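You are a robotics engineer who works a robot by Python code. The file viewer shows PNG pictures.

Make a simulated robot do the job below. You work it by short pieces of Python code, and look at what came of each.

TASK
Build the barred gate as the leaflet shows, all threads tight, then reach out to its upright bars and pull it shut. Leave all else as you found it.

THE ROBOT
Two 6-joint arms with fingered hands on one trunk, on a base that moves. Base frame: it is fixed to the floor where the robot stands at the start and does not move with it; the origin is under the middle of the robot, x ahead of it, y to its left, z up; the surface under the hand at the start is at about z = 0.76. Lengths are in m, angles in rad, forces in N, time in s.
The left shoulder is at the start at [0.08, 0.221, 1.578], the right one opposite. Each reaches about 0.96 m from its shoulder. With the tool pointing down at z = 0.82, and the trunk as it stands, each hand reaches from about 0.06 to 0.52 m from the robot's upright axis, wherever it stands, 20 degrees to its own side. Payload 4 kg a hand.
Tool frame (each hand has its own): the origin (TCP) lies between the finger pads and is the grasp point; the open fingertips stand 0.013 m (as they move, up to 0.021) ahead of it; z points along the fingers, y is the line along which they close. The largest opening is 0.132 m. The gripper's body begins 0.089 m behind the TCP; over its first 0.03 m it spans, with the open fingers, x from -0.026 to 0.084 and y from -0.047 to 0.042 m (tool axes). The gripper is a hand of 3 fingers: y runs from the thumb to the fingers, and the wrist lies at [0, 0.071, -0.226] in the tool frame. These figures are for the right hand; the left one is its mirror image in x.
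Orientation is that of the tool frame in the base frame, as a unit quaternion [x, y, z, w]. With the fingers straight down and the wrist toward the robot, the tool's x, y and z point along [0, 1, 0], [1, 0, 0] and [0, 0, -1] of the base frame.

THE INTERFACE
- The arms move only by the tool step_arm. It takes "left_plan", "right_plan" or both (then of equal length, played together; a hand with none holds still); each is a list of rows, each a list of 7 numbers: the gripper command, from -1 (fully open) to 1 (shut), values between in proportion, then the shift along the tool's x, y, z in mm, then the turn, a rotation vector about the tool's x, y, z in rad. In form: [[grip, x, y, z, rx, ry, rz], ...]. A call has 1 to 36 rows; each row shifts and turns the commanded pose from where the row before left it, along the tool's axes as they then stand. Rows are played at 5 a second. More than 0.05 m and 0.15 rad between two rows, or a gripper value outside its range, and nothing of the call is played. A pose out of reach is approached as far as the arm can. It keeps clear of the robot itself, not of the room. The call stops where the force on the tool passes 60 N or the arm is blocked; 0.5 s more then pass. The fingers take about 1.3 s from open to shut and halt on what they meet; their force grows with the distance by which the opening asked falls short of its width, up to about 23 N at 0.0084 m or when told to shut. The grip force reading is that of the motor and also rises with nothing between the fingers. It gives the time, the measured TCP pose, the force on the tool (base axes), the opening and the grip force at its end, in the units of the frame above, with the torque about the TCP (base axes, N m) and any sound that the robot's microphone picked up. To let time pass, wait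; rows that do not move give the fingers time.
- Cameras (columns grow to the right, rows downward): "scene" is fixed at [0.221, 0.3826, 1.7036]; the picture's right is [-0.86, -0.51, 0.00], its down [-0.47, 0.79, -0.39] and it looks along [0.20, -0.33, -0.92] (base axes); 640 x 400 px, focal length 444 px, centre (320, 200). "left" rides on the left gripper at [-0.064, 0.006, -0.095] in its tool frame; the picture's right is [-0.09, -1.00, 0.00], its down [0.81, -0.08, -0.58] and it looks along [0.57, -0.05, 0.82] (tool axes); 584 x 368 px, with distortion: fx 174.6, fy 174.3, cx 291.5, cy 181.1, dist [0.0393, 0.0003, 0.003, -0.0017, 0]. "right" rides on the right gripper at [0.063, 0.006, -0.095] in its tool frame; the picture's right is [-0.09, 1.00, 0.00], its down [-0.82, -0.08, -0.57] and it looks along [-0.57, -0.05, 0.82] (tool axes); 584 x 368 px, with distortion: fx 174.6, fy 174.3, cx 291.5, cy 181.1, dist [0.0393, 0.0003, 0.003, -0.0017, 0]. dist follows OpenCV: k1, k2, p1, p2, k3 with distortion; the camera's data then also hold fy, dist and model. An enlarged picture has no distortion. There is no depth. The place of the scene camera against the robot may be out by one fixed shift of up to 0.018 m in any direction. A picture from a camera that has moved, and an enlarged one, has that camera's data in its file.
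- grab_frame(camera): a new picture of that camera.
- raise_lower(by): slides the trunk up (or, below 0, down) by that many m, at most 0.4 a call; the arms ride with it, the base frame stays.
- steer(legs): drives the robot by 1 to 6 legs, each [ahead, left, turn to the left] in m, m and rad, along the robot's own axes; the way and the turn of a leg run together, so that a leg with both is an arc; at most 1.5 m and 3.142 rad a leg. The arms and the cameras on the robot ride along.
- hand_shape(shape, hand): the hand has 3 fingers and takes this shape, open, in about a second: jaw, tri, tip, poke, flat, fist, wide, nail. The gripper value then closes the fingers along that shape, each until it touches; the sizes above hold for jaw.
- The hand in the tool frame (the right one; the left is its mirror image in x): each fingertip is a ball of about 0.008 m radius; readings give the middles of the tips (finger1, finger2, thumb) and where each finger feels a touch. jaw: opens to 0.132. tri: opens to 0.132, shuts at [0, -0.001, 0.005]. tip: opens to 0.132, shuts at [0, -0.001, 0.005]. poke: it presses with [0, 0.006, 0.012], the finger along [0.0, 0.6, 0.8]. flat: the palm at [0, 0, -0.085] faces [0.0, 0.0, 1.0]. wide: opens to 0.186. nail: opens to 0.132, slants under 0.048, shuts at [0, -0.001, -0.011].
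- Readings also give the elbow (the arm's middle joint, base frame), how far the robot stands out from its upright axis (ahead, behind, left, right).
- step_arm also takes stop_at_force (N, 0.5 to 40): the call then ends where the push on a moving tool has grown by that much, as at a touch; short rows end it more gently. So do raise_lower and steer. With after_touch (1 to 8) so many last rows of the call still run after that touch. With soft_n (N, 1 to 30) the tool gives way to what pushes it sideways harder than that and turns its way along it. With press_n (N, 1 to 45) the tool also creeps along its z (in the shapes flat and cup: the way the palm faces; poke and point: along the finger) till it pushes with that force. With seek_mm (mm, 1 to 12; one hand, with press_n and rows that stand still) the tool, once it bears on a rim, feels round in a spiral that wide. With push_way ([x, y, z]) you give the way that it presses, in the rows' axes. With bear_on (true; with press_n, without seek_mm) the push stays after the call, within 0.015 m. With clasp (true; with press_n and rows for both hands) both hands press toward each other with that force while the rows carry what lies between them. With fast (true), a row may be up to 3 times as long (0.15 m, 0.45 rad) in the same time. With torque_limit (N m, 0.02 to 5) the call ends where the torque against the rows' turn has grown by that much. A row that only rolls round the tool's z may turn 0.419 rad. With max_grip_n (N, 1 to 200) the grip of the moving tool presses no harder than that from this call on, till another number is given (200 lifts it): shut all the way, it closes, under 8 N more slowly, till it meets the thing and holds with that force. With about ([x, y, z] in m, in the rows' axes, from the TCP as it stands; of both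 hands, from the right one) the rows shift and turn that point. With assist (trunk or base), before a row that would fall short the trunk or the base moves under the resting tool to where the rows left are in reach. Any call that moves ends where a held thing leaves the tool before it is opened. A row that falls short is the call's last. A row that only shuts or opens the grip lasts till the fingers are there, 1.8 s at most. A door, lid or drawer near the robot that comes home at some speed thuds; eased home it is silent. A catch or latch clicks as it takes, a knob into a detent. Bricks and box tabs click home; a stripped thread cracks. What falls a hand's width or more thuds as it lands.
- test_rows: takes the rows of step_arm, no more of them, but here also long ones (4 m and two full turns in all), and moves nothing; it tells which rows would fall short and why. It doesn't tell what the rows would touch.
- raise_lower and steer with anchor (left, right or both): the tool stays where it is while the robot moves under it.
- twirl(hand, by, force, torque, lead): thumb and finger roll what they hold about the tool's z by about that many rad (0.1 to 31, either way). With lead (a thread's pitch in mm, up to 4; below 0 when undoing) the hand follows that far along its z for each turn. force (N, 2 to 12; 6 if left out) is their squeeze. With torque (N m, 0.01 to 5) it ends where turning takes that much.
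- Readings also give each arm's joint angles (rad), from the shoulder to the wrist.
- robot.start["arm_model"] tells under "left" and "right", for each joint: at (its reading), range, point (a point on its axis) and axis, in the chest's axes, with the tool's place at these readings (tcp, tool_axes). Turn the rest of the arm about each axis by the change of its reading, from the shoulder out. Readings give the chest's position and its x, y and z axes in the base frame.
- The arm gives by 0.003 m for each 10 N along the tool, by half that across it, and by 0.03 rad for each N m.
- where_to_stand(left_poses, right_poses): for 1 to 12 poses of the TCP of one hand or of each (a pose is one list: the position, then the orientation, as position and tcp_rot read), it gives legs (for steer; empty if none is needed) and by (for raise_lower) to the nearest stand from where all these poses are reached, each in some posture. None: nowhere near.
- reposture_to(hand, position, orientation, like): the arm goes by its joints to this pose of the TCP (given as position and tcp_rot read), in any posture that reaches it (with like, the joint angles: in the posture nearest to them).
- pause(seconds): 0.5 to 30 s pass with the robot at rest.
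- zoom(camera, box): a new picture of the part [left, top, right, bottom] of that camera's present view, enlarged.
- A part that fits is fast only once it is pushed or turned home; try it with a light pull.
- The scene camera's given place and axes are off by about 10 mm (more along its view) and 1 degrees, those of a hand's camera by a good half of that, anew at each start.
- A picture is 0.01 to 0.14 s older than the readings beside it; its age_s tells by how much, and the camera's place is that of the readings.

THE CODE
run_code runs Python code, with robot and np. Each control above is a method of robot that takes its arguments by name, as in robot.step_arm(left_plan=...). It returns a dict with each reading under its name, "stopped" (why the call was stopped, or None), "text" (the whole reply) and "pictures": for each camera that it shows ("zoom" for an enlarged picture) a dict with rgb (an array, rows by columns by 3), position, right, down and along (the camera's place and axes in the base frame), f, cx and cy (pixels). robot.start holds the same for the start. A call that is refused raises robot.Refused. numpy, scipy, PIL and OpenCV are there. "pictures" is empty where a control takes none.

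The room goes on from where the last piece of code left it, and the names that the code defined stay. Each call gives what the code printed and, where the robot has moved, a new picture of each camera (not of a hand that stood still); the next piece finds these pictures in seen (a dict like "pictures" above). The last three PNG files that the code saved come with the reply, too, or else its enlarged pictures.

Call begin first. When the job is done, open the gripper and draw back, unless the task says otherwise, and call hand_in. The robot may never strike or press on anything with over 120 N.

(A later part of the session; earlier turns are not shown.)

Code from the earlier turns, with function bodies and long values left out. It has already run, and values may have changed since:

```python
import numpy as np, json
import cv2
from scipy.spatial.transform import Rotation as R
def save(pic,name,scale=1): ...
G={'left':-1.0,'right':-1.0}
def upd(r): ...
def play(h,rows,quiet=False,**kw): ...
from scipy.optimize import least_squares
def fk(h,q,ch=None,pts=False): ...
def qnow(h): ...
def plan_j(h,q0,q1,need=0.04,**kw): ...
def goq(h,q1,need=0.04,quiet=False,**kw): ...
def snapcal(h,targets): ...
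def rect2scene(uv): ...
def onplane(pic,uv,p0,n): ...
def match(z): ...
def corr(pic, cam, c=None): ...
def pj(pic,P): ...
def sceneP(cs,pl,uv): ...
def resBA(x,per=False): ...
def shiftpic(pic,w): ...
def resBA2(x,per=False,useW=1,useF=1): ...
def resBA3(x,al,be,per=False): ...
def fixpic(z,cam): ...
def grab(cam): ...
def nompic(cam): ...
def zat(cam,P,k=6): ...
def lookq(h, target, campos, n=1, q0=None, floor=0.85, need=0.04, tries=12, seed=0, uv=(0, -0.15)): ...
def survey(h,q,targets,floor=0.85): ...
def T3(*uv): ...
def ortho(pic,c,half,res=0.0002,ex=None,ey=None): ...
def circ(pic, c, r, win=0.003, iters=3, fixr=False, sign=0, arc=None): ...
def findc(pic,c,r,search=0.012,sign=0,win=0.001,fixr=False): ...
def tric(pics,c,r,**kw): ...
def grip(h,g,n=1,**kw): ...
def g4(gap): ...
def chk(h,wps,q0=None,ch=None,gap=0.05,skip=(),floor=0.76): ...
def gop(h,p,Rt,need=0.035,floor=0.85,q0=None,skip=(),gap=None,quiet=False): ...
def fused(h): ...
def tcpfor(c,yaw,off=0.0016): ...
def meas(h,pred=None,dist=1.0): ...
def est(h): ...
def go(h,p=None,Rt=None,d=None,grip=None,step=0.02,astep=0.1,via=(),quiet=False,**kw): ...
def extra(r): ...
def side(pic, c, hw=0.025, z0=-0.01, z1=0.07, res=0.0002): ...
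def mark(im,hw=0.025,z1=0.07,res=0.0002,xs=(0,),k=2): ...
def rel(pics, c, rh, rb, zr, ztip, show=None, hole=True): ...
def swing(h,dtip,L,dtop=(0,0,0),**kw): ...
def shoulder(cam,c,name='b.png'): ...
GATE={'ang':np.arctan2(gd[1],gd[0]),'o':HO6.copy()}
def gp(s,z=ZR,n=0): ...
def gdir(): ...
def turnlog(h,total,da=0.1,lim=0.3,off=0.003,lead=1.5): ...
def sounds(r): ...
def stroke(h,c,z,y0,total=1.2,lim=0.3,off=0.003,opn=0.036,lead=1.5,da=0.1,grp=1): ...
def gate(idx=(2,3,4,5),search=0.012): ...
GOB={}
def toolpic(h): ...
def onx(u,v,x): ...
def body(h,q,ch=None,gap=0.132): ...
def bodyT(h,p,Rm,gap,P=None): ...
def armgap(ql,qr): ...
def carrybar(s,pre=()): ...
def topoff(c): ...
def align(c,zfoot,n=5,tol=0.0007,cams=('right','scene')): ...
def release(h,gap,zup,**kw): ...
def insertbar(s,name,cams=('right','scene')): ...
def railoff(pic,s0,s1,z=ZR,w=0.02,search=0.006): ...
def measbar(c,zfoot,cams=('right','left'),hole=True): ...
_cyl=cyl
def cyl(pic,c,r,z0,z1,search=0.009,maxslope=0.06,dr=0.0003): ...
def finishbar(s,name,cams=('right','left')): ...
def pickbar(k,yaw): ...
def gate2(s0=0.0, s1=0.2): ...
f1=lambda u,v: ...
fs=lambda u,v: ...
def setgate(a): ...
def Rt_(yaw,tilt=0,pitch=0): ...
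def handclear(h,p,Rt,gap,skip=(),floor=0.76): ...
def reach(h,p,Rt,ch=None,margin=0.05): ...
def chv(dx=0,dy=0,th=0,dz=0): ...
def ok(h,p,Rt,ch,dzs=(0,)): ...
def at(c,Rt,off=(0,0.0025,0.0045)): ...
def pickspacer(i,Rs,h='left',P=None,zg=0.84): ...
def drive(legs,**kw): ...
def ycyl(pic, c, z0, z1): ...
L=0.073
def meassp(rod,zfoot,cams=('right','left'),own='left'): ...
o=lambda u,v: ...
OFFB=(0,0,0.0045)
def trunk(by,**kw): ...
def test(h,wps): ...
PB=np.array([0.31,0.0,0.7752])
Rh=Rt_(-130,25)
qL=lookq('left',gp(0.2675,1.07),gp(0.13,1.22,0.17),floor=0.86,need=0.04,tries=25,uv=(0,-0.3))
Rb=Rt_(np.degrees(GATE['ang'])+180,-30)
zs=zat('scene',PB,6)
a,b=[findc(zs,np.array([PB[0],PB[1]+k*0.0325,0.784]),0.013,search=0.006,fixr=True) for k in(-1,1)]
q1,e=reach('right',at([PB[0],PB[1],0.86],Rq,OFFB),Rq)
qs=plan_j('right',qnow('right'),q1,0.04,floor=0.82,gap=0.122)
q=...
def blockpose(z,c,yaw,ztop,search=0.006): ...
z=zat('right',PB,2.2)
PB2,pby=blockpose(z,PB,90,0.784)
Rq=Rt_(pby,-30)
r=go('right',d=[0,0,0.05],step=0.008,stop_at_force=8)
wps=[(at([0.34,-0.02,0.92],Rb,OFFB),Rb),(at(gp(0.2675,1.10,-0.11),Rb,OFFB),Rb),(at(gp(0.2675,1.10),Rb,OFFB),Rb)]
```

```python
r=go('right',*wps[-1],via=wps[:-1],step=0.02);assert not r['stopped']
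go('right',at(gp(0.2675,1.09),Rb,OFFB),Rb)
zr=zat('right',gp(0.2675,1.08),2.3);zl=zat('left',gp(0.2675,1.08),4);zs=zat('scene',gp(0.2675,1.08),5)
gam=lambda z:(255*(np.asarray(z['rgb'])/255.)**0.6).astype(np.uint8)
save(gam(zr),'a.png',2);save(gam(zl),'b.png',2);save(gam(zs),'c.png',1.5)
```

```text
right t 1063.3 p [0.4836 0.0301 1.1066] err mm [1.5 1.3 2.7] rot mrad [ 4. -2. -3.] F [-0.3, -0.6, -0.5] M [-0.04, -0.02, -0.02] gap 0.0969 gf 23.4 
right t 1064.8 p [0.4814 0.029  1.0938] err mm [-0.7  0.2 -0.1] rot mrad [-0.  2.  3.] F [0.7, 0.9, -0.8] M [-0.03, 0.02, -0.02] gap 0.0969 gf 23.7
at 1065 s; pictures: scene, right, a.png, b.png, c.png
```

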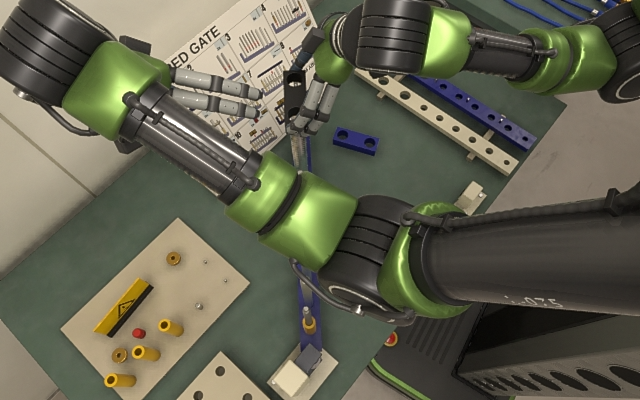

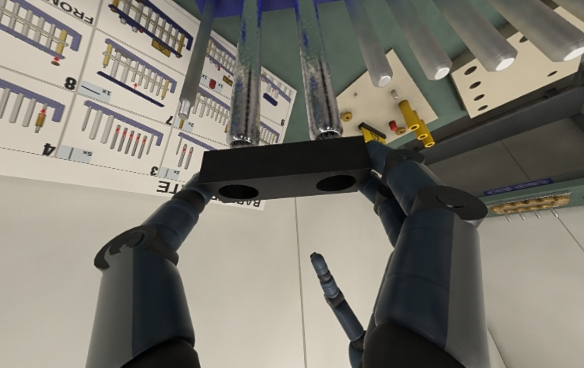

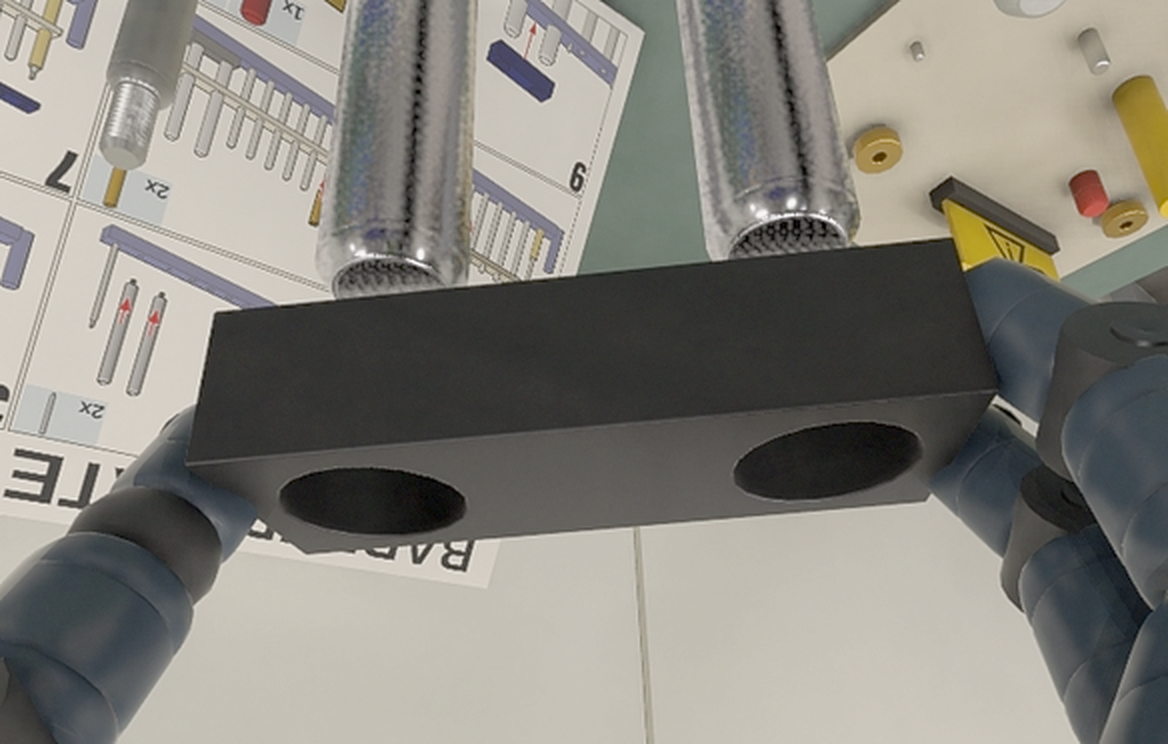

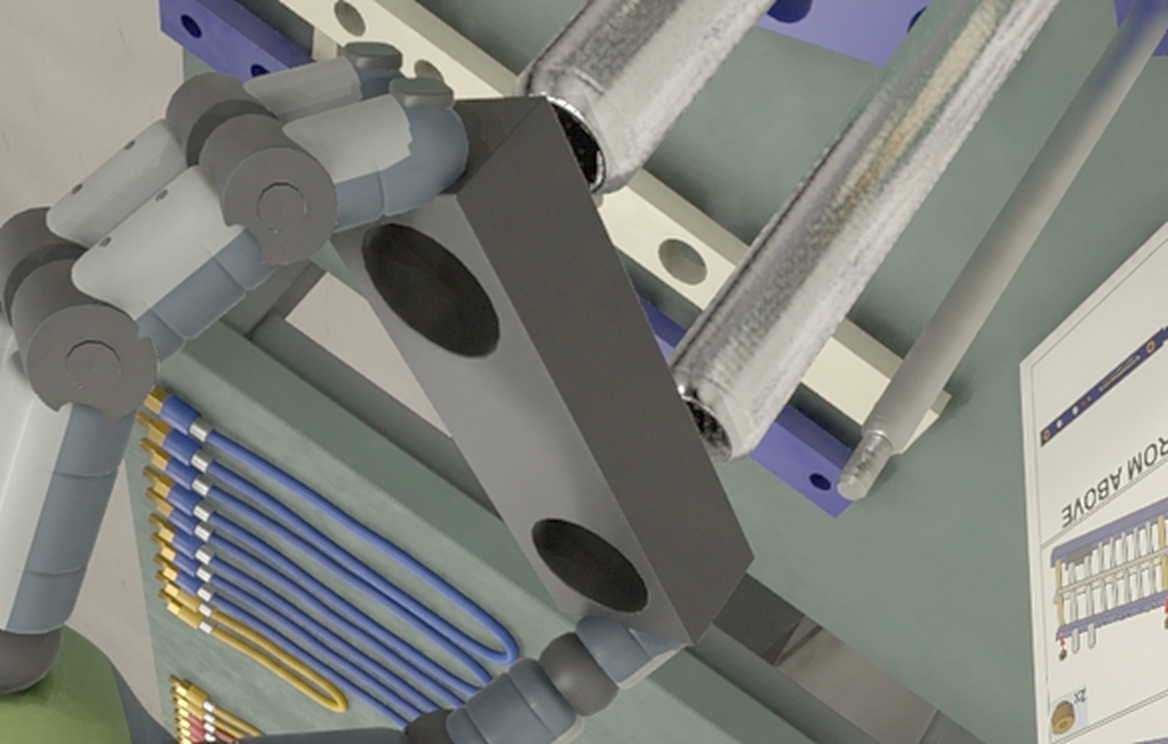

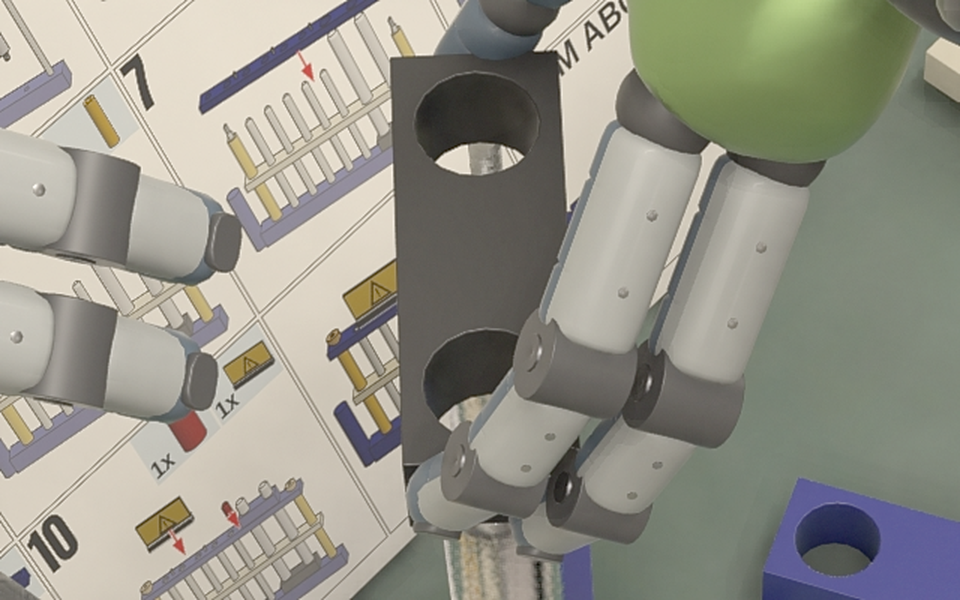

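```python
def gframe():
    u_,n_=gdir();return R.from_matrix(np.c_[u_,n_,[0,0,1]])
def fitpose(obs,c0,R0):
    def f(x):
        Rr=R.from_rotvec(x[3:])*R0;return np.concatenate([((pj(p,(c0+x[:3]+Rr.apply(P))[None])[0]-uv)*np.linalg.norm(c0-p['position'])/p['f']*1000) for p,P,uv in obs])
    so=least_squares(f,np.zeros(6),x_scale=0.01);return c0+so.x[:3],R.from_rotvec(so.x[3:])*R0,np.sqrt((so.fun**2).mean())
a_,b_,h_=0.0505,0.018,-0.024
C=lambda p,k,L_:[(p,np.array(P),(np.array(uv)+0.5)/k-0.5) for P,uv in L_]
oR=C(zr,2,[((a_,-b_,h_),(215,312)),((-a_,-b_,h_),(952,237)),((a_,-b_,0),(188,465)),((-a_,-b_,0),(998,390)),((a_,b_,0),(306,553)),((-a_,b_,0),(927,501))])
oS=C(zs,1.5,[((a_,b_,0),(391,57)),((a_,-b_,0),(558,53)),((-a_,b_,0),(402,464))])
oL=C(zl,2,[((-a_,b_,h_),(545,97)),((-a_,b_,0),(455,194)),((a_,b_,h_),(753,558)),((a_,b_,0),(695,643)),((-a_,-b_,0),(331,236))])
c0=gp(0.2675,1.098);GF=gframe()
for nm,o in(('R',oR),('L',oL),('R+S',oR+oS),('all',oR+oS+oL)):
    cB,RB,e=fitpose(o,c0,GF);print(nm,GF.inv().apply(cB-c0)*1000,(GF.inv()*RB).as_rotvec()*1000,round(e,2))
for z in(zr,zl,zs):
    for s in(0.235,0.3):
        m=_cyl(z,gp(s,1.061),0.0125,-0.035,-0.012,0.004,0.0,0.0005);print(z['cam'],s,round(m['mid']*1000,1),round(m['r']*1000,1),GF.inv().apply(m['ex']).round(2))
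```

```text
R [-1.9566 -0.4566  1.142 ] [11.0961 -8.7996 -2.6804] 0.25
L [ 13.4824 -15.7653 -11.5243] [ -59.5364 -101.6121  126.8126] 1.54
R+S [-1.9651 -0.8237  1.3024] [19.7554 -7.664  -3.7111] 0.31
all [-0.5402 -0.1611  0.9175] [0.7159 2.8986 1.8118] 1.92
right 0.235 -1.2 12.5 [0.98 0.18 0.  ]
right 0.3 -1.4 12.6 [ 0.92 -0.38  0.  ]
left 0.235 0.1 12.0 [-0.85 -0.53  0.  ]
left 0.3 0.0 12.5 [-0.7  -0.71  0.  ]
scene 0.235 0.6 13.0 [ 0.04 -1.    0.  ]
scene 0.3 1.1 12.0 [ 0.04 -1.    0.  ]
at 1065 s; pictures: none, as the robot has not moved
```

```python
p,Rt=est('right');dR=R.from_rotvec(GF.apply([-0.014,0.008,0.003]));cB=c0+[0,0,-0.012]
r=go('right',cB+dR.apply(p-cB)+GF.apply([0.0007,0.0005,0]),dR*Rt)
pB,RBk=est('right')
for dz in(0.04,0.10,0.18,0.25):
    r=go('right',pB-[0,0,dz],RBk,step=0.004 if dz<0.05 else 0.005,stop_at_force=4)
    if r['stopped']:break
```

```text
right t 1065.4 p [0.4816 0.0284 1.0933] err mm [-0.8 -0.3 -0.6] rot mrad [-1. -2. -0.] F [0.3, -0.3, -0.8] M [-0.01, -0.01, -0.01] gap 0.0967 gf 23.2 
right t 1067.8 p [0.4816 0.0282 1.0532] err mm [ 0.  -0.2 -0. ] rot mrad [-1. -1.  0.] F [-0.1, 1.5, -1.3] M [0.06, -0.01, 0.0] gap 0.0966 gf 22.7 
right t 1070.7 p [0.4823 0.0282 0.9933] err mm [ 0.7 -0.2  0. ] rot mrad [-1. -1. -0.] F [-0.7, 0.1, -0.4] M [0.03, 0.04, 0.02] gap 0.0964 gf 23.6 
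right t 1074.6 p [0.4816 0.0285 0.9129] err mm [ 0.   0.1 -0.3] rot mrad [-2. -1. -1.] F [-0.4, -0.4, -0.1] M [-0.05, 0.03, -0.01] gap 0.0964 gf 23.0 
right t 1077.9 p [0.4817 0.0289 0.8447] err mm [0.2 0.5 1.5] rot mrad [ 2.  2. -1.] F [-1.1, -0.9, -1.0] M [0.01, 0.04, 0.02] gap 0.096 gf 22.7
at 1078 s; pictures: scene, right
```

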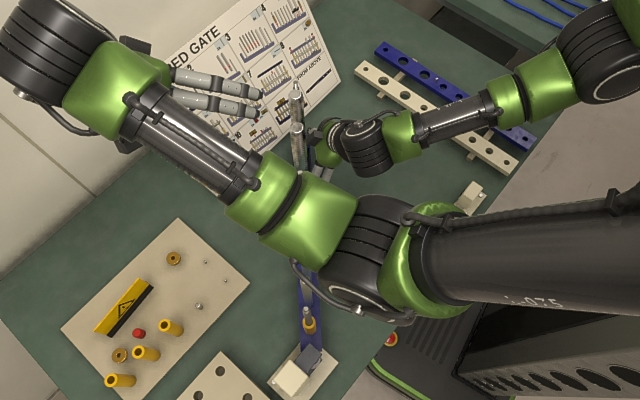

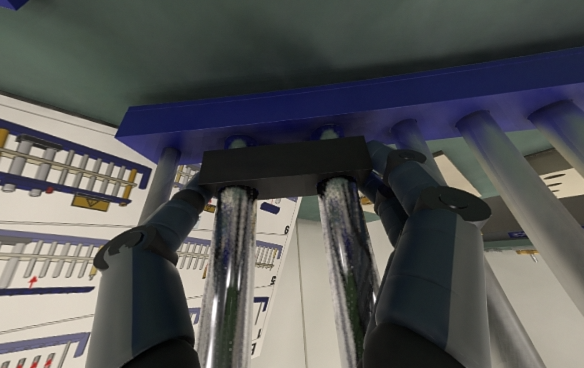

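```python
r=go('right',d=[0,0,-0.022],step=0.002,stop_at_force=5);print(sounds(r))
z=zat('right',gp(0.2675,0.82),2.3);save(gam(z),'a.png',1.5)
r=grip('right',g4(0.106));print(sounds(r),r['right_finger_gap'])
r=play('right',[[G['right'],0,0,-1,0,0,0]]+[[G['right'],0,0,0,0,0,0]],quiet=True);meas('right')
r=go('right',d=np.array([0,0,0.03]),step=0.005,stop_at_force=3)
r=go('right',d=-gdir()[1]*0.07+[0,0,0.04],step=0.008,stop_at_force=3)
```

```text
right t 1080.6 p [0.4811 0.0292 0.8287] err mm [-0.7  0.3  6. ] rot mrad [-1.  1. -1.] F [0.6, -0.3, -0.2] M [-0.04, -0.04, -0.03] gap 0.0953 gf 23.6 stopped in row 11 (right hand): the force on the tool changed by as much as was asked; the commanded pose now lies on the row's line, as far along as the tool got
[]
[] 0.1056
right t 1084.1 p [0.4798 0.0291 0.8598] err mm [-0.1  0.2  0.6] rot mrad [-0. -1.  1.] F [0.0, 0.0, 0.3] M [0.02, 0.03, 0.0] gap 0.1057 gf 0.1 
right t 1087.8 p [ 0.4225 -0.0116  0.8997] err mm [ 0.  -0.4 -0.1] rot mrad [ 0.  0. -1.] F [0.4, 0.3, -0.3] M [0.0, -0.02, 0.01] gap 0.1057 gf 0.0
at 1088 s; pictures: scene, right, a.png
```

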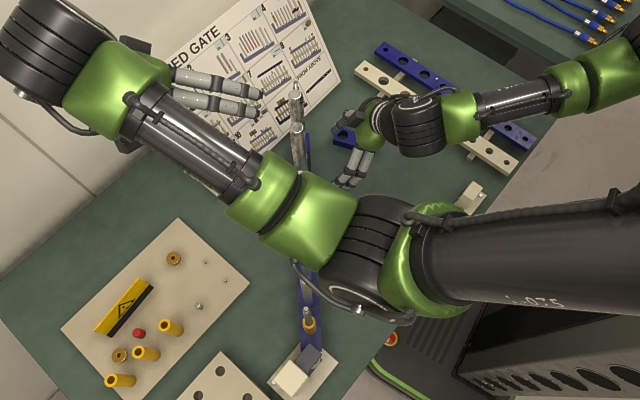

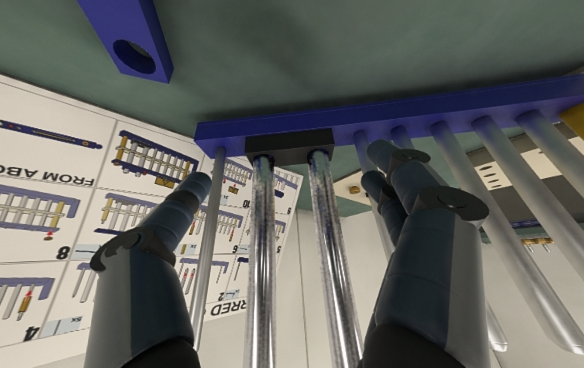

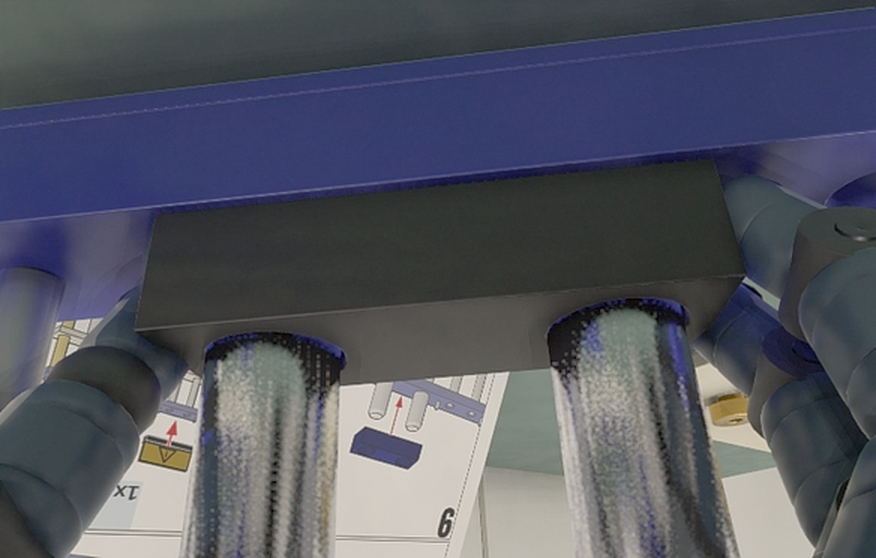

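```python
Rf=Rt_(172,-30)
chk('right',[(at(gp(0.355,z),Rf),Rf) for z in(1.11,1.05,1.0,0.95,0.885)],gap=0.03)
r=upd(robot.hand_shape(shape='tip',hand='right'));G['right']=-1;grip('right',g4(0.032))
gop('right',np.array([0.33,-0.27,0.98]),Rf,floor=0.84)
r=upd(robot.hand_shape(shape='tip',hand='left'));G['left']=-1
Rv=Rt_(-130,0)
pickspacer(1,Rv)
PS=np.array([0.31,0.0,0.834]);Rw=Rt_(-170,0)
wps=[(at([0.5,0.40,1.11],Rv),Rv),(at([0.39,0.16,1.11],Rw),Rw),(at([*PS[:2],1.05],Rw),Rw),(at([*PS[:2],0.86],Rw),Rw)]
chk('left',wps,gap=0.02);test('left',wps)
```

```text
[ 0.536 -0.044  1.114] [-0.19  0.08  1.91  0.16 -1.16 -2.61] err 0.0 elbow [ 0.13 -0.21  1.21] (0.0487, 'H0')
[ 0.536 -0.044  1.054] [-0.19  0.04  1.77  0.18 -0.99 -2.64] err 0.0 elbow [ 0.12 -0.21  1.2 ] (0.0133, 'H0')
[ 0.536 -0.044  1.004] [-0.19  0.04  1.63  0.2  -0.85 -2.68] err 0.0 elbow [ 0.11 -0.21  1.2 ] (0.0086, 'farrod')
[ 0.536 -0.044  0.954] [-0.19  0.05  1.47  0.23 -0.7  -2.73] err 0.0 elbow [ 0.12 -0.21  1.2 ] (0.0086, 'farrod')
[ 0.536 -0.044  0.889] [-0.19  0.1   1.22  0.32 -0.5  -2.82] err 0.0 elbow [ 0.14 -0.21  1.21] (0.0086, 'farrod')
right t 1102.5 p [ 0.3296 -0.2707  0.9784] q [-0.635  0.728  0.17   0.195] F [-0.4, 0.1, 0.1] M [-0.04, -0.02, 0.01] gap 0.0324 gf 0.0  
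top [-0.0006 -0.0005  0.    ] (0.0065, 4.587903803471425e-05, 1.0)
left t 1112.0 p [0.5265 0.4228 0.8447] err mm [ 0.1 -0.1  0.2] rot mrad [-1.  0. -0.] F [-0.8, -0.1, -0.7] M [-0.03, 0.02, -0.02] gap 0.0309 gf 0.0 
[-0.3, -0.12, 0.25] 0.0136 23.2 [[-0.0081, 0.0093, 0.0038], [0.0085, 0.0089, 0.005], [0.0004, -0.0071, 0.0038]]
left t 1116.2 p [0.5267 0.4223 0.8842] err mm [ 0.1 -0.4 -0.5] rot mrad [ 0. -1.  0.] F [-0.4, -0.4, 0.2] M [0.01, 0.02, -0.02] gap 0.0136 gf 22.9 
[0.502 0.402 1.114] [ 0.31  0.16  1.89 -0.35 -1.45 -2.65] err 0.0 elbow [0.15 0.25 1.21] (0.1548, 'nearrod')
[0.392 0.16  1.114] [-0.26 -0.21  2.3  -0.27 -1.44 -2.77] err 0.0 elbow [0.02 0.23 1.2 ] (0.0938, 'B4')
[0.312 0.    1.054] [-0.9  -0.21  2.12 -0.6  -1.53 -2.17] err 0.0 elbow [0.03 0.25 1.2 ] (0.1052, 'H1')
[0.312 0.    0.864] [-0.9  -0.18  1.53 -0.69 -1.08 -1.82] err 0.0 elbow [0.04 0.24 1.2 ] (0.0912, 'table')
every row is in reach
at 1116 s; pictures: scene, right, left, 1131_zoom.png
```

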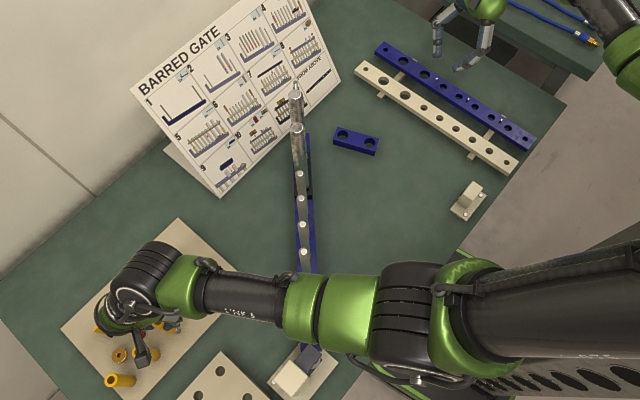

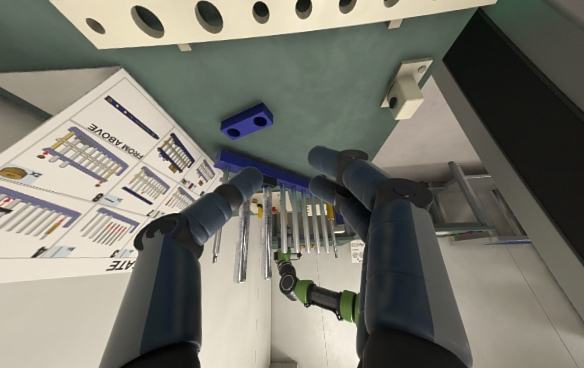

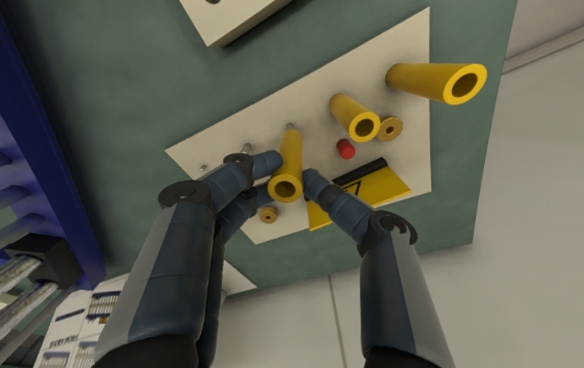

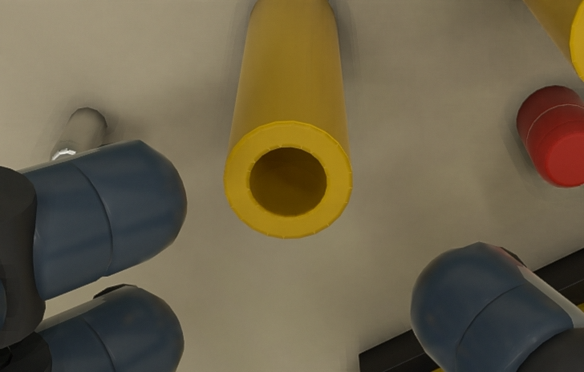

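```python
p,Rt=est('left')
r=go('left',*wps[-1],via=[(np.array([p[0],p[1],1.0]),Rv)]+wps[:-1],step=0.02);assert not r['stopped']
go('left',at([*PS[:2],0.845],Rw),Rw,quiet=True)
for k in('right','left'):
    z=zat(k,np.array([*PS[:2],0.8]),4);print(k,ycyl(z,np.array([*PS[:2],0.77]),0.012,0.045))
r=go('left',at([*PS[:2],0.826],Rw),Rw,step=0.0015,stop_at_force=2.5);print(sounds(r))
```

```text
left t 1126.7 p [0.312  0.0001 0.8632] err mm [-0.5 -0.4 -1.3] rot mrad [5. 1. 4.] F [0.0, -0.6, -0.5] M [0.03, -0.03, -0.01] gap 0.0136 gf 23.3 
Traceback (most recent call last):
  File "code99", line 6, in <module>
    z=zat(k,np.array([*PS[:2],0.8]),4);print(k,ycyl(z,np.array([*PS[:2],0.77]),0.012,0.045))
                                               ~~~~^^^^^^^^^^^^^^^^^^^^^^^^^^^^^^^^^^^^^^^^
  File "code79", line 11, in ycyl
    s,o=np.polyfit(zz,mid,1);return o,s,ex,len(zz)
        ~~~~~~~~~~^^^^^^^^^^
TypeError: expected non-empty vector for x
at 1127 s; pictures: scene, left, 1146_zoom.png
```

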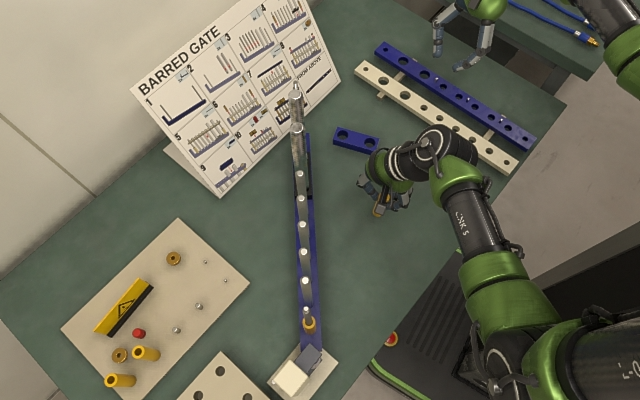

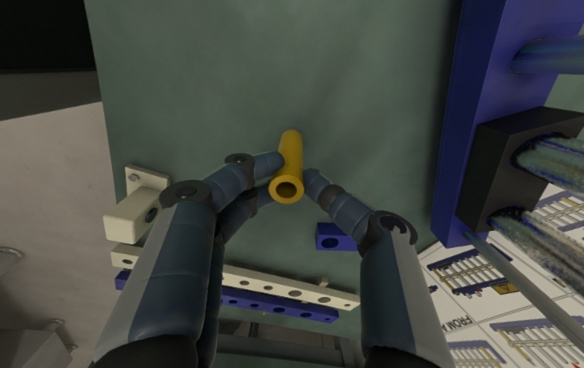

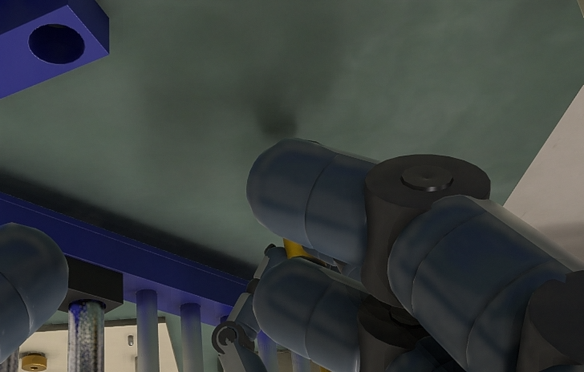

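```python
grip('right',-1)
ss=[]
for k in('right','left'):
    z=zat(k,np.array([*PS[:2],0.8]),4);o=ycyl(z,np.array([*PS[:2],0.77]),0.012,0.045);print(k,o);ss.append(o[1])
assert max(np.abs(ss))<0.07
r=go('left',at([*PS[:2],0.826],Rw),Rw,step=0.0015,stop_at_force=2.5);print(sounds(r))
assert r['stopped']
for g_ in(0.017,0.021,0.026,0.034): r=grip('left',g4(g_));print(r['left_finger_gap'],sounds(r))
release('left',0.034,0.90,quiet=True)
```

```text
right (np.float64(0.001950355472976774), np.float64(-0.0440629312084923), array([ 0.9998, -0.0216,  0.    ]), 331)
left (np.float64(-0.0024091379830077277), np.float64(0.04702404838477413), array([-0.9661, -0.2582,  0.    ]), 250)
left t 1132.6 p [ 0.313  -0.0002  0.8351] err mm [ 0.5 -0.6  4.6] rot mrad [-3. -2. -6.] F [-0.6, 0.1, 0.1] M [0.01, 0.02, 0.0] gap 0.0135 gf 22.9 stopped in row 13 (left hand): the force on the tool changed by as much as was asked; the commanded pose now lies on the row's line, as far along as the tool got
[]
0.0167 []
0.0212 []
0.0263 []
0.0345 []
[] []
at 1138 s; pictures: scene, right, left, 1149_zoom.png, 1150_zoom.png
```

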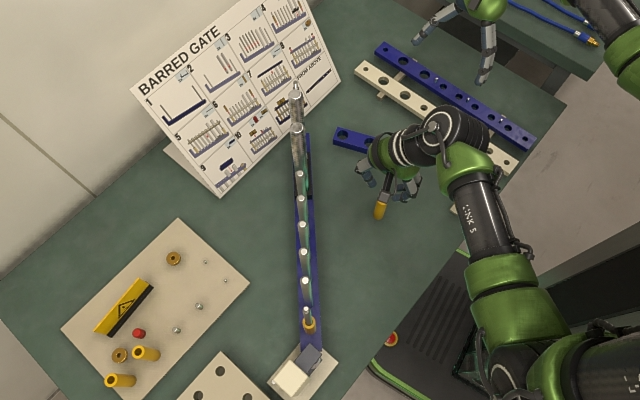

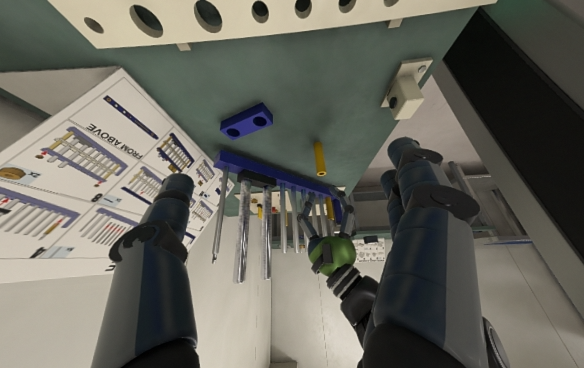

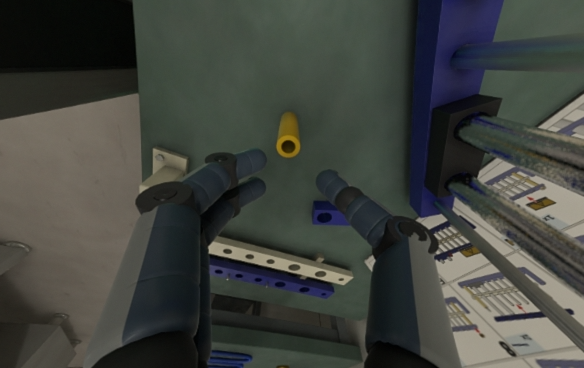

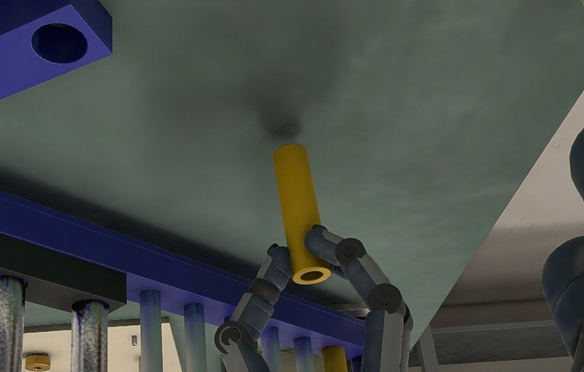

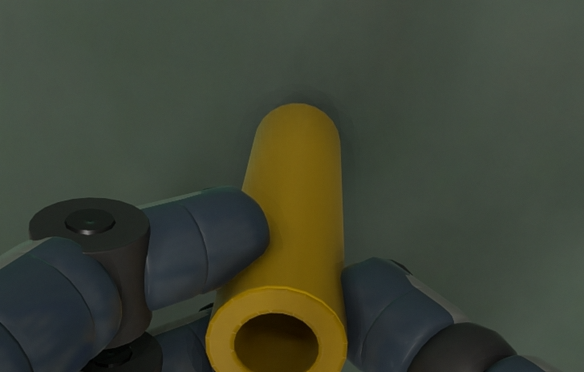

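```python
t=np.array([0.311,0.0,0.845]);c_,e,rs,obs=tric([zat('left',t,5),zat('right',t,6)],t,0.0065,search=0.006,sign=1);print(c_,e,rs)
PS2=c_
go('left',np.array([0.39,0.16,1.11]),Rw,via=[(np.array([0.31,0.0,1.05]),Rw)],step=0.03,quiet=True)
gop('left',np.array([0.40,0.55,1.10]),Rt_(-100,0))
gate2(0.1,0.2)
pickspacer(9,Rt_(160,-30),'right',PS2)
```

```text
[0.3085 0.     0.8465] [0.0001, 0.0001] [np.float64(12.96), np.float64(12.69)]
left t 1144.4 p [0.3991 0.5506 1.1006] q [ 0.996 -0.088  0.002  0.001] F [0.1, -0.5, 0.4] M [0.0, -0.01, 0.02] gap 0.0348 gf 0.1  
gate -54.88 moved mm 0.2 0.02
top [ 0.    -0.001  0.   ] (0.0065, 0.00011300073981614116, 1.0)
right t 1163.4 p [ 0.31   -0.0032  0.8369] err mm [-0.1  0.2  0.2] rot mrad [-0.  0.  0.] F [0.3, 0.3, -0.1] M [0.0, -0.02, 0.0] gap 0.0319 gf 0.1 
[-0.05, -0.2, -0.01] 0.013 19.3 [[0.0073, 0.0093, 0.0073], [-0.0078, 0.0113, 0.0042], [-0.0014, -0.0078, 0.0041]]
right t 1167.8 p [ 0.31   -0.0033  0.8767] err mm [ 0.  -0.1 -0.1] rot mrad [-1.  0. -1.] F [-0.4, -1.0, -1.0] M [0.03, 0.01, -0.02] gap 0.0127 gf 19.6
at 1168 s; pictures: scene, right, left, 1164_zoom.png, 1168_zoom.png, 1175_zoom.png
```

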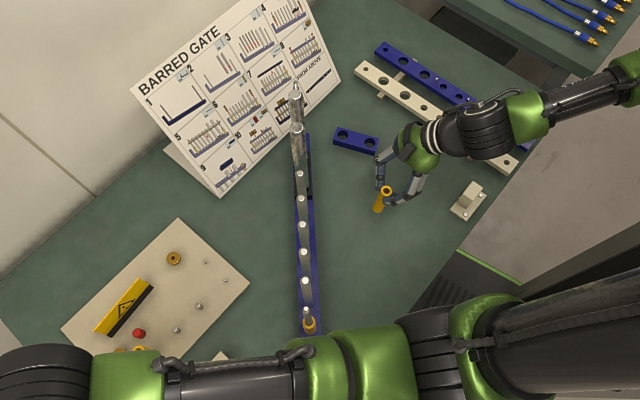

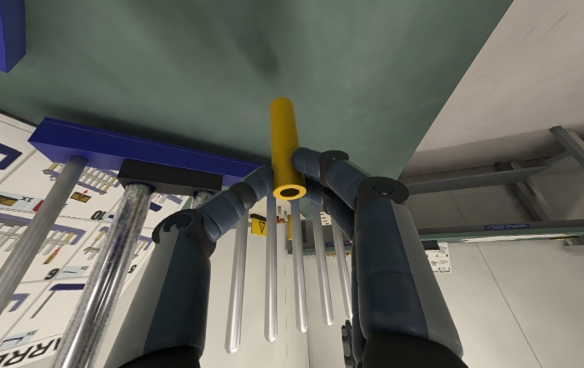

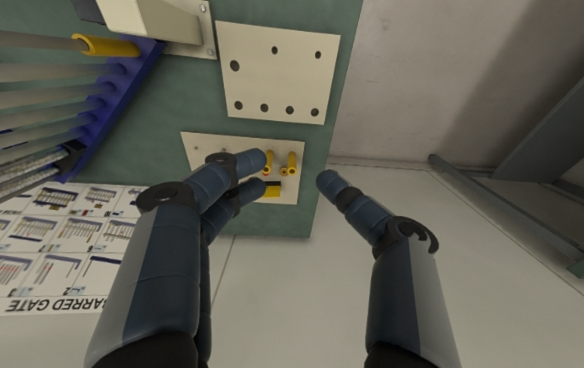

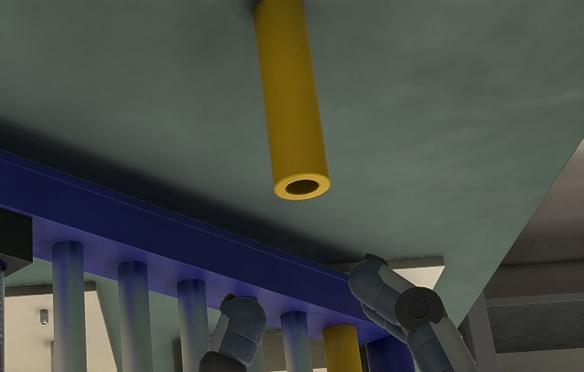

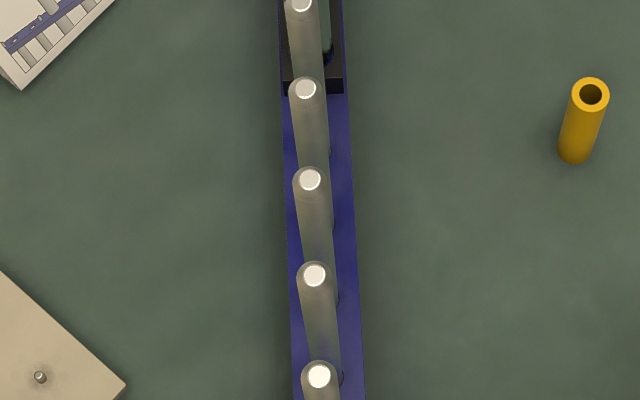

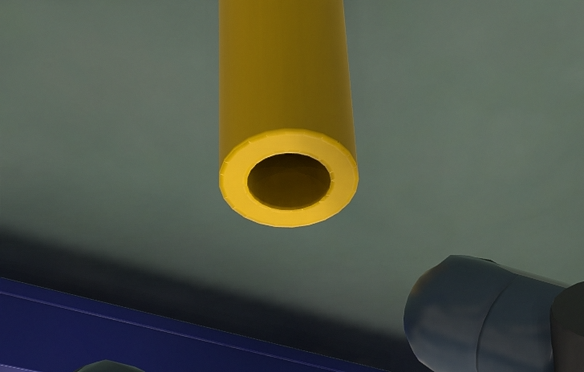

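```python
rodF=gp(0.355,1.0225)
wps=[(at([0.36,-0.06,1.0],Rf),Rf),(at([0.46,-0.11,1.115],Rf),Rf),(at([*rodF[:2],1.115],Rf),Rf)]
chk('right',wps,gap=0.02);test('right',wps)
r=go('right',*wps[-1],via=wps[:-1],step=0.02);assert not r['stopped']
go('right',at([*rodF[:2],1.108],Rf),Rf,quiet=True)
zr=zat('right',rodF+[0,0,0.015],3);zs=zat('scene',rodF+[0,0,0.015],6)
save(np.hstack([mark(side(z,rodF,z0=-0.05,z1=0.06)[0],z1=0.06,xs=(-0.011,0,0.011)) for z in(zr,zs)]),'a.png',0.7)
```

```text
[ 0.362 -0.063  1.004] [-0.26 -0.43  2.05  0.14 -0.79 -2.6 ] err 0.0 elbow [-0.06 -0.25  1.22] (0.115, 'H0')
[ 0.462 -0.113  1.119] [-0.02 -0.13  2.15  0.29 -1.22 -2.76] err 0.0 elbow [ 0.05 -0.22  1.2 ] (0.1117, 'H0')
[ 0.537 -0.044  1.119] [-0.19  0.08  1.91  0.16 -1.17 -2.61] err 0.0 elbow [ 0.13 -0.21  1.21] (0.0544, 'H0')
every row is in reach
right t 1172.9 p [ 0.5362 -0.0433  1.1194] err mm [-0.4  0.6  0.5] rot mrad [ 3.  2. -1.] F [0.5, -0.4, 0.4] M [-0.02, 0.03, -0.02] gap 0.0129 gf 19.0
at 1174 s; pictures: scene, right, a.png
```

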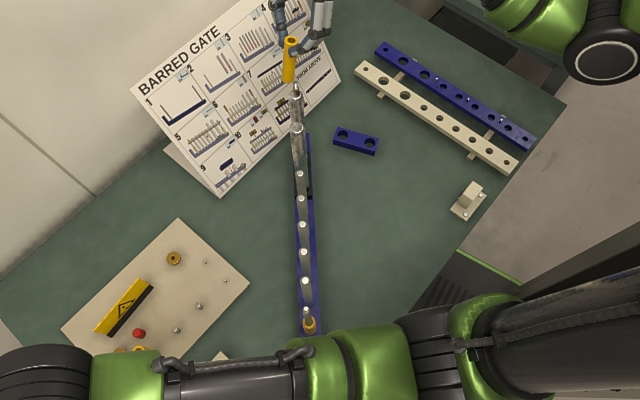

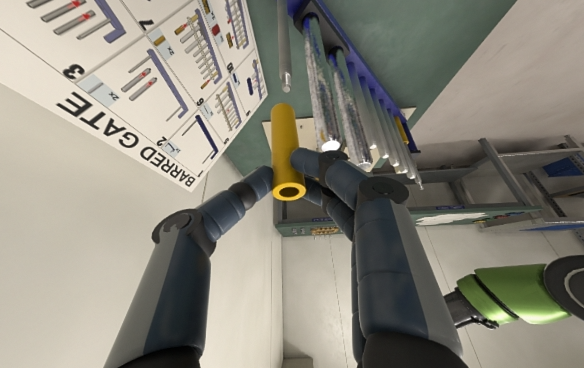

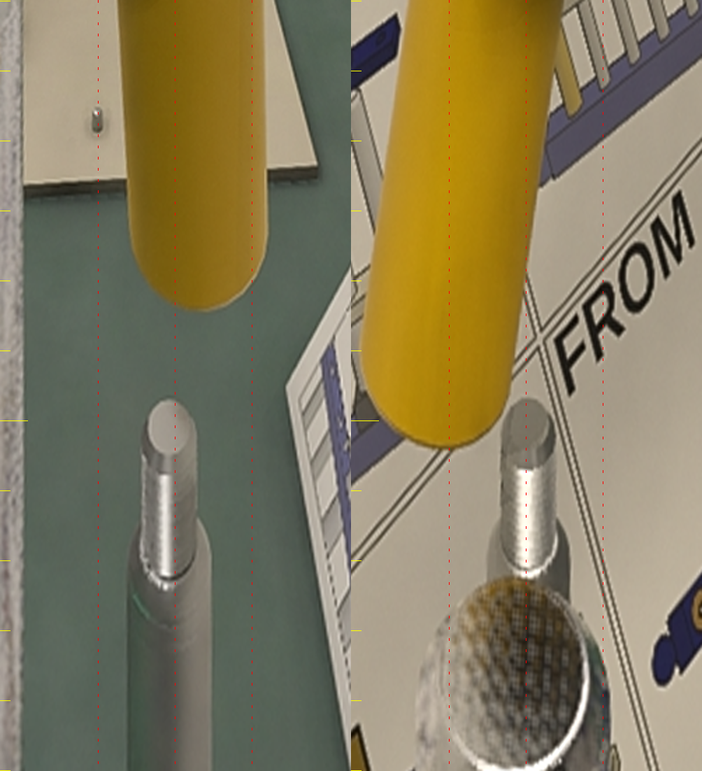

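```python
def ycyl(pic,c,z0,z1):
    res=0.0001;im,ex=side(pic,c,0.04,z0,z1,res);im=im.astype(float);m=(im[...,0]-im[...,2])/(im[...,0]+im[...,2]+10)>0.42
    zs=(round(z1/res)-np.arange(im.shape[0]))*res;mid=[];zz=[]
    for row,z_ in zip(m,zs):
        i=np.flatnonzero(np.diff(np.r_[0,row,0]))
        if len(i)<2:continue
        a,b=i[::2],i[1::2];k=(b-a).argmax()
        if 180<b[k]-a[k]<250:mid.append(((a[k]+b[k]-1)/2-400)*res);zz.append(z_)
    s,o=np.polyfit(zz,mid,1);return o,s,ex,len(zz)
def meassp(rod,zfoot,cams=('right','left'),own='left'):
    A=[];b=[];sl=[];ims=[];txt=''
    for k in cams:
        p=zat(k,rod+[0,0,0.015],6 if k=='scene' else 3)
        m=_cyl(p,rod,0.006,-0.06,-0.028,0.003,0.004,0.0003) if k==own else _cyl(p,rod,0.0038,-0.016,-0.006,0.003,0.0,0.0003);ro=m['mid']
        o,s,ex,n=ycyl(p,rod,zfoot+0.008,zfoot+0.04);o=o+s*zfoot-ro
        txt+=' | %s rod %.1f off %.1f slope %.3f n %d'%(k,ro*1000,o*1000,s,n);A.append(ex[:2]);b.append(o);sl.append(s)
        ims.append(mark(side(p,rod,z0=-0.05,z1=0.06)[0],z1=0.06,xs=(ro-0.011,ro,ro+0.011)))
    save(np.hstack(ims),'a.png',0.6)
    d=np.linalg.lstsq(np.array(A),np.array(b),rcond=None)[0];s=np.linalg.lstsq(np.array(A),np.array(sl),rcond=None)[0]
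    print(txt,'=>',(d*1000).round(1),s.round(3));return np.r_[d,0],np.r_[s,0]
for i in range(2):
    d,s=meassp(rodF,0.015,('right','scene'),'right')
    swing('right',-d,L,dtop=-(d+s*L),astep=0.03,step=0.004)
go('right',d=[0,0,-0.006],quiet=True)
d,s=meassp(rodF,0.008,('right','scene'),'right')
print(np.degrees(np.arccos(-est('right')[1].apply([0,0,1])[2])))
```

```text
| right rod -0.9 off 4.4 slope -0.035 n 305 | scene rod 0.3 off -12.3 slope 0.140 n 321 => [ 7.  11.1] [-0.069 -0.142]
right t 1175.1 p [ 0.5352 -0.0445  1.1121] err mm [ 0.4  0.4 -0.1] rot mrad [ 1.  1. -1.] F [0.1, 0.3, -0.6] M [0.0, -0.01, -0.01] gap 0.0128 gf 18.9 
 | right rod -1.2 off 0.3 slope 0.010 n 321 | scene rod 0.3 off -1.2 slope 0.025 n 321 => [0.6 1.1] [ 0.001 -0.042]
right t 1176.1 p [ 0.5348 -0.0428  1.1119] err mm [ 0.2 -0.2 -0.1] rot mrad [ 0. -0.  0.] F [0.1, -0.1, -0.2] M [-0.01, 0.01, 0.03] gap 0.0128 gf 19.5 
 | right rod -1.4 off -0.3 slope -0.008 n 321 | scene rod 0.2 off 0.3 slope 0.001 n 321 => [-0.3 -0.1] [-0.006  0.007]
18.98967650617107
at 1177 s; pictures: scene, right, a.png
```

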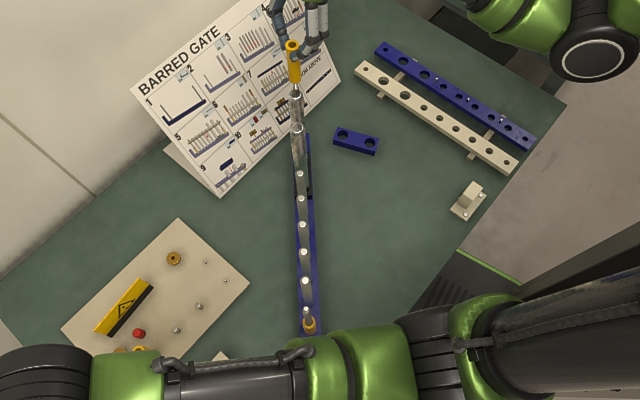

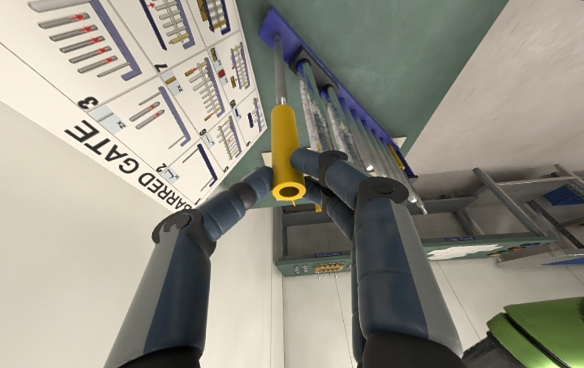

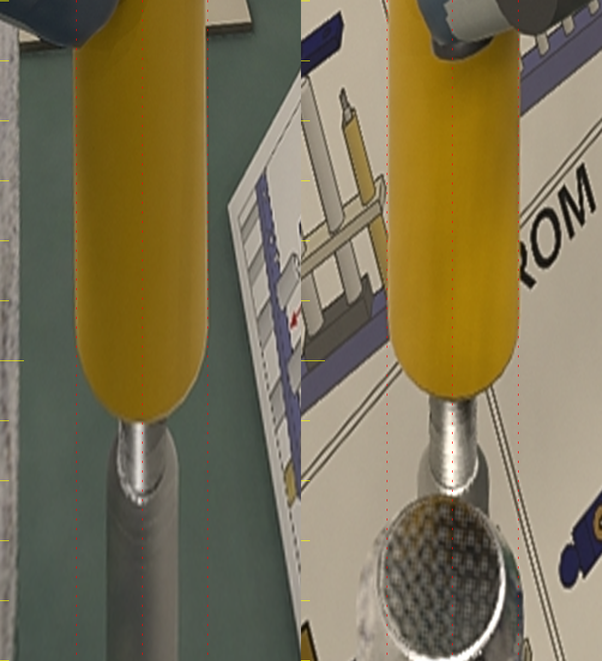

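```python
p,Rt=est('right');print([handclear('right',p-[0,0,dz],Rt,0.014) for dz in(0.03,0.05,0.07,0.085)])
r=go('right',d=-d+[0,0,-0.08],step=0.004,stop_at_force=3);assert not r['stopped']
p,Rt=est('right');gpt=p+Rt.apply([0,0.0025,0.0045]);print(gpt,rodF)
r=go('right',at(gpt,Rf),Rf,astep=0.02,stop_at_force=6)
r=go('right',at([gpt[0],gpt[1],0.96],Rf),Rf,step=0.005,stop_at_force=4)
if not r['stopped']: r=go('right',at([gpt[0],gpt[1],0.872],Rf),Rf,step=0.004,stop_at_force=4);print(sounds(r))
```

```text
[(0.0214, 'H0'), (0.0153, 'H0'), (0.0062, 'farrod'), (0.0008, 'farrod')]
right t 1181.6 p [ 0.5353 -0.0426  1.0272] err mm [0.4 0.2 1. ] rot mrad [-1. -1.  0.] F [-0.7, -1.4, 1.3] M [-0.06, 0.02, -0.01] gap 0.0128 gf 23.5 
[ 0.5329 -0.0408  1.023 ] [ 0.5345 -0.0414  1.0225]
right t 1184.4 p [ 0.5356 -0.0437  1.0265] err mm [ 0.6 -0.4 -0.4] rot mrad [-4.  2. -1.] F [-1.1, 0.1, -0.1] M [-0.17, 0.08, 0.02] gap 0.0134 gf 22.6 
right t 1187.5 p [ 0.5355 -0.0437  0.9645] err mm [ 0.5 -0.4  0.6] rot mrad [-1. -0.  3.] F [1.7, 0.6, 2.9] M [-0.17, 0.08, -0.01] gap 0.0129 gf 22.8 
right t 1192.5 p [ 0.5367 -0.0433  0.8862] err mm [ 1.7  0.1 10.3] rot mrad [-2.  2.  4.] F [0.5, 0.6, 0.4] M [-0.17, 0.06, -0.04] gap 0.0128 gf 22.7 stopped in row 23 (right hand): the force on the tool changed by as much as was asked; the commanded pose now lies on the row's line, as far along as the tool got
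[]
at 1193 s; pictures: scene, right
```

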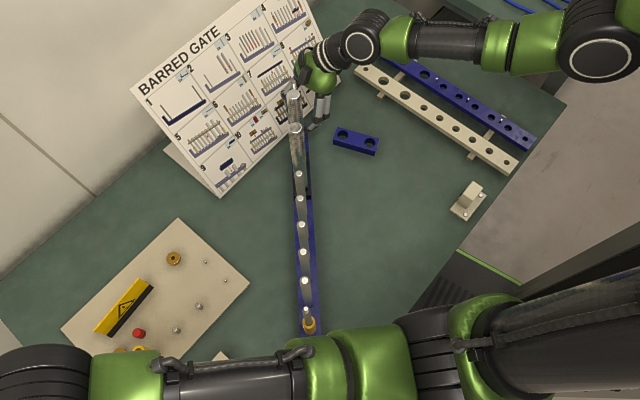

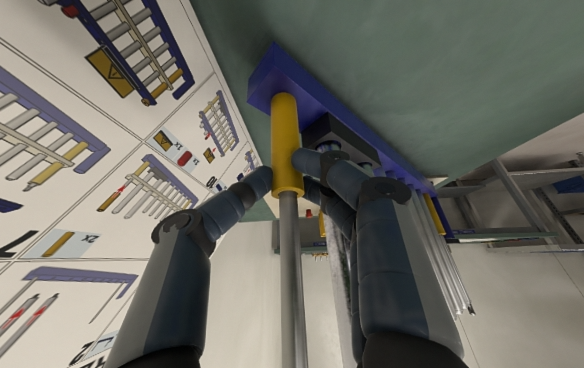

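```python
release('right',0.031,0.915,stop_at_force=3)
p,Rt=est('right');r=go('right',p-Rt.apply([0,0,0.05])+np.array([-0.02,-0.05,0]),step=0.008,stop_at_force=3)
grip('right',-1)
GOB['farsp']=(0.355,0.89,0.011);gate2(0.1,0.2)
qR=lookq('right',gp(0.22,0.85),gp(0.24,0.92,-0.27),floor=0.80,need=0.02,tries=25,uv=(0,-0.2));goq('right',qR,floor=0.80,need=0.02)
def gateview(pic,s0=-0.08,s1=0.39,z0=0.79,z1=1.08,n=0.0,res=0.0004):
    u_,n_=gdir();a=np.arange(s0,s1,res);b=np.arange(z1,z0,-res)
    P=gp(0,0,n)+a[None,:,None]*u_+b[:,None,None]*np.array([0,0,1.])
    uv=pj(pic,P.reshape(-1,3)).reshape(len(b),len(a),2).astype(np.float32)
    im=cv2.remap(np.asarray(pic['rgb']),uv[...,0],uv[...,1],cv2.INTER_CUBIC)
    for zz in np.arange(0.8,1.1,0.01):
        v=int(round((z1-zz)/res))
        if 0<=v<len(b):im[v,:(30 if round(zz*100)%5==0 else 12)]=(255,0,0)
    return im
z=zat('right',gp(0.3,0.86),2.5);save(gateview(z,0.17,0.39,0.79,0.93,res=0.0002),'a.png')
```

```text
right t 1195.9 p [ 0.536  -0.0433  0.9152] err mm [ 0.  -0.3  0.2] rot mrad [-0. -1. -0.] F [0.1, -0.9, -0.8] M [-0.03, 0.01, 0.01] gap 0.0303 gf 0.0 
[] []
right t 1200.1 p [ 0.5116 -0.118   0.959 ] err mm [-1.   0.1  0.5] rot mrad [ 0. -0.  1.] F [-0.1, -0.5, -0.9] M [0.0, 0.0, 0.01] gap 0.0303 gf 0.1 
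gate -54.53 moved mm 1.5 0.02
right t 1204.2 p [ 0.3492 -0.0436  0.9011] q [0.009 0.842 0.482 0.243] F [-0.2, 0.2, -0.7] M [-0.02, 0.02, 0.02] gap 0.1313 gf 0.1
at 1204 s; pictures: scene, right, a.png
```

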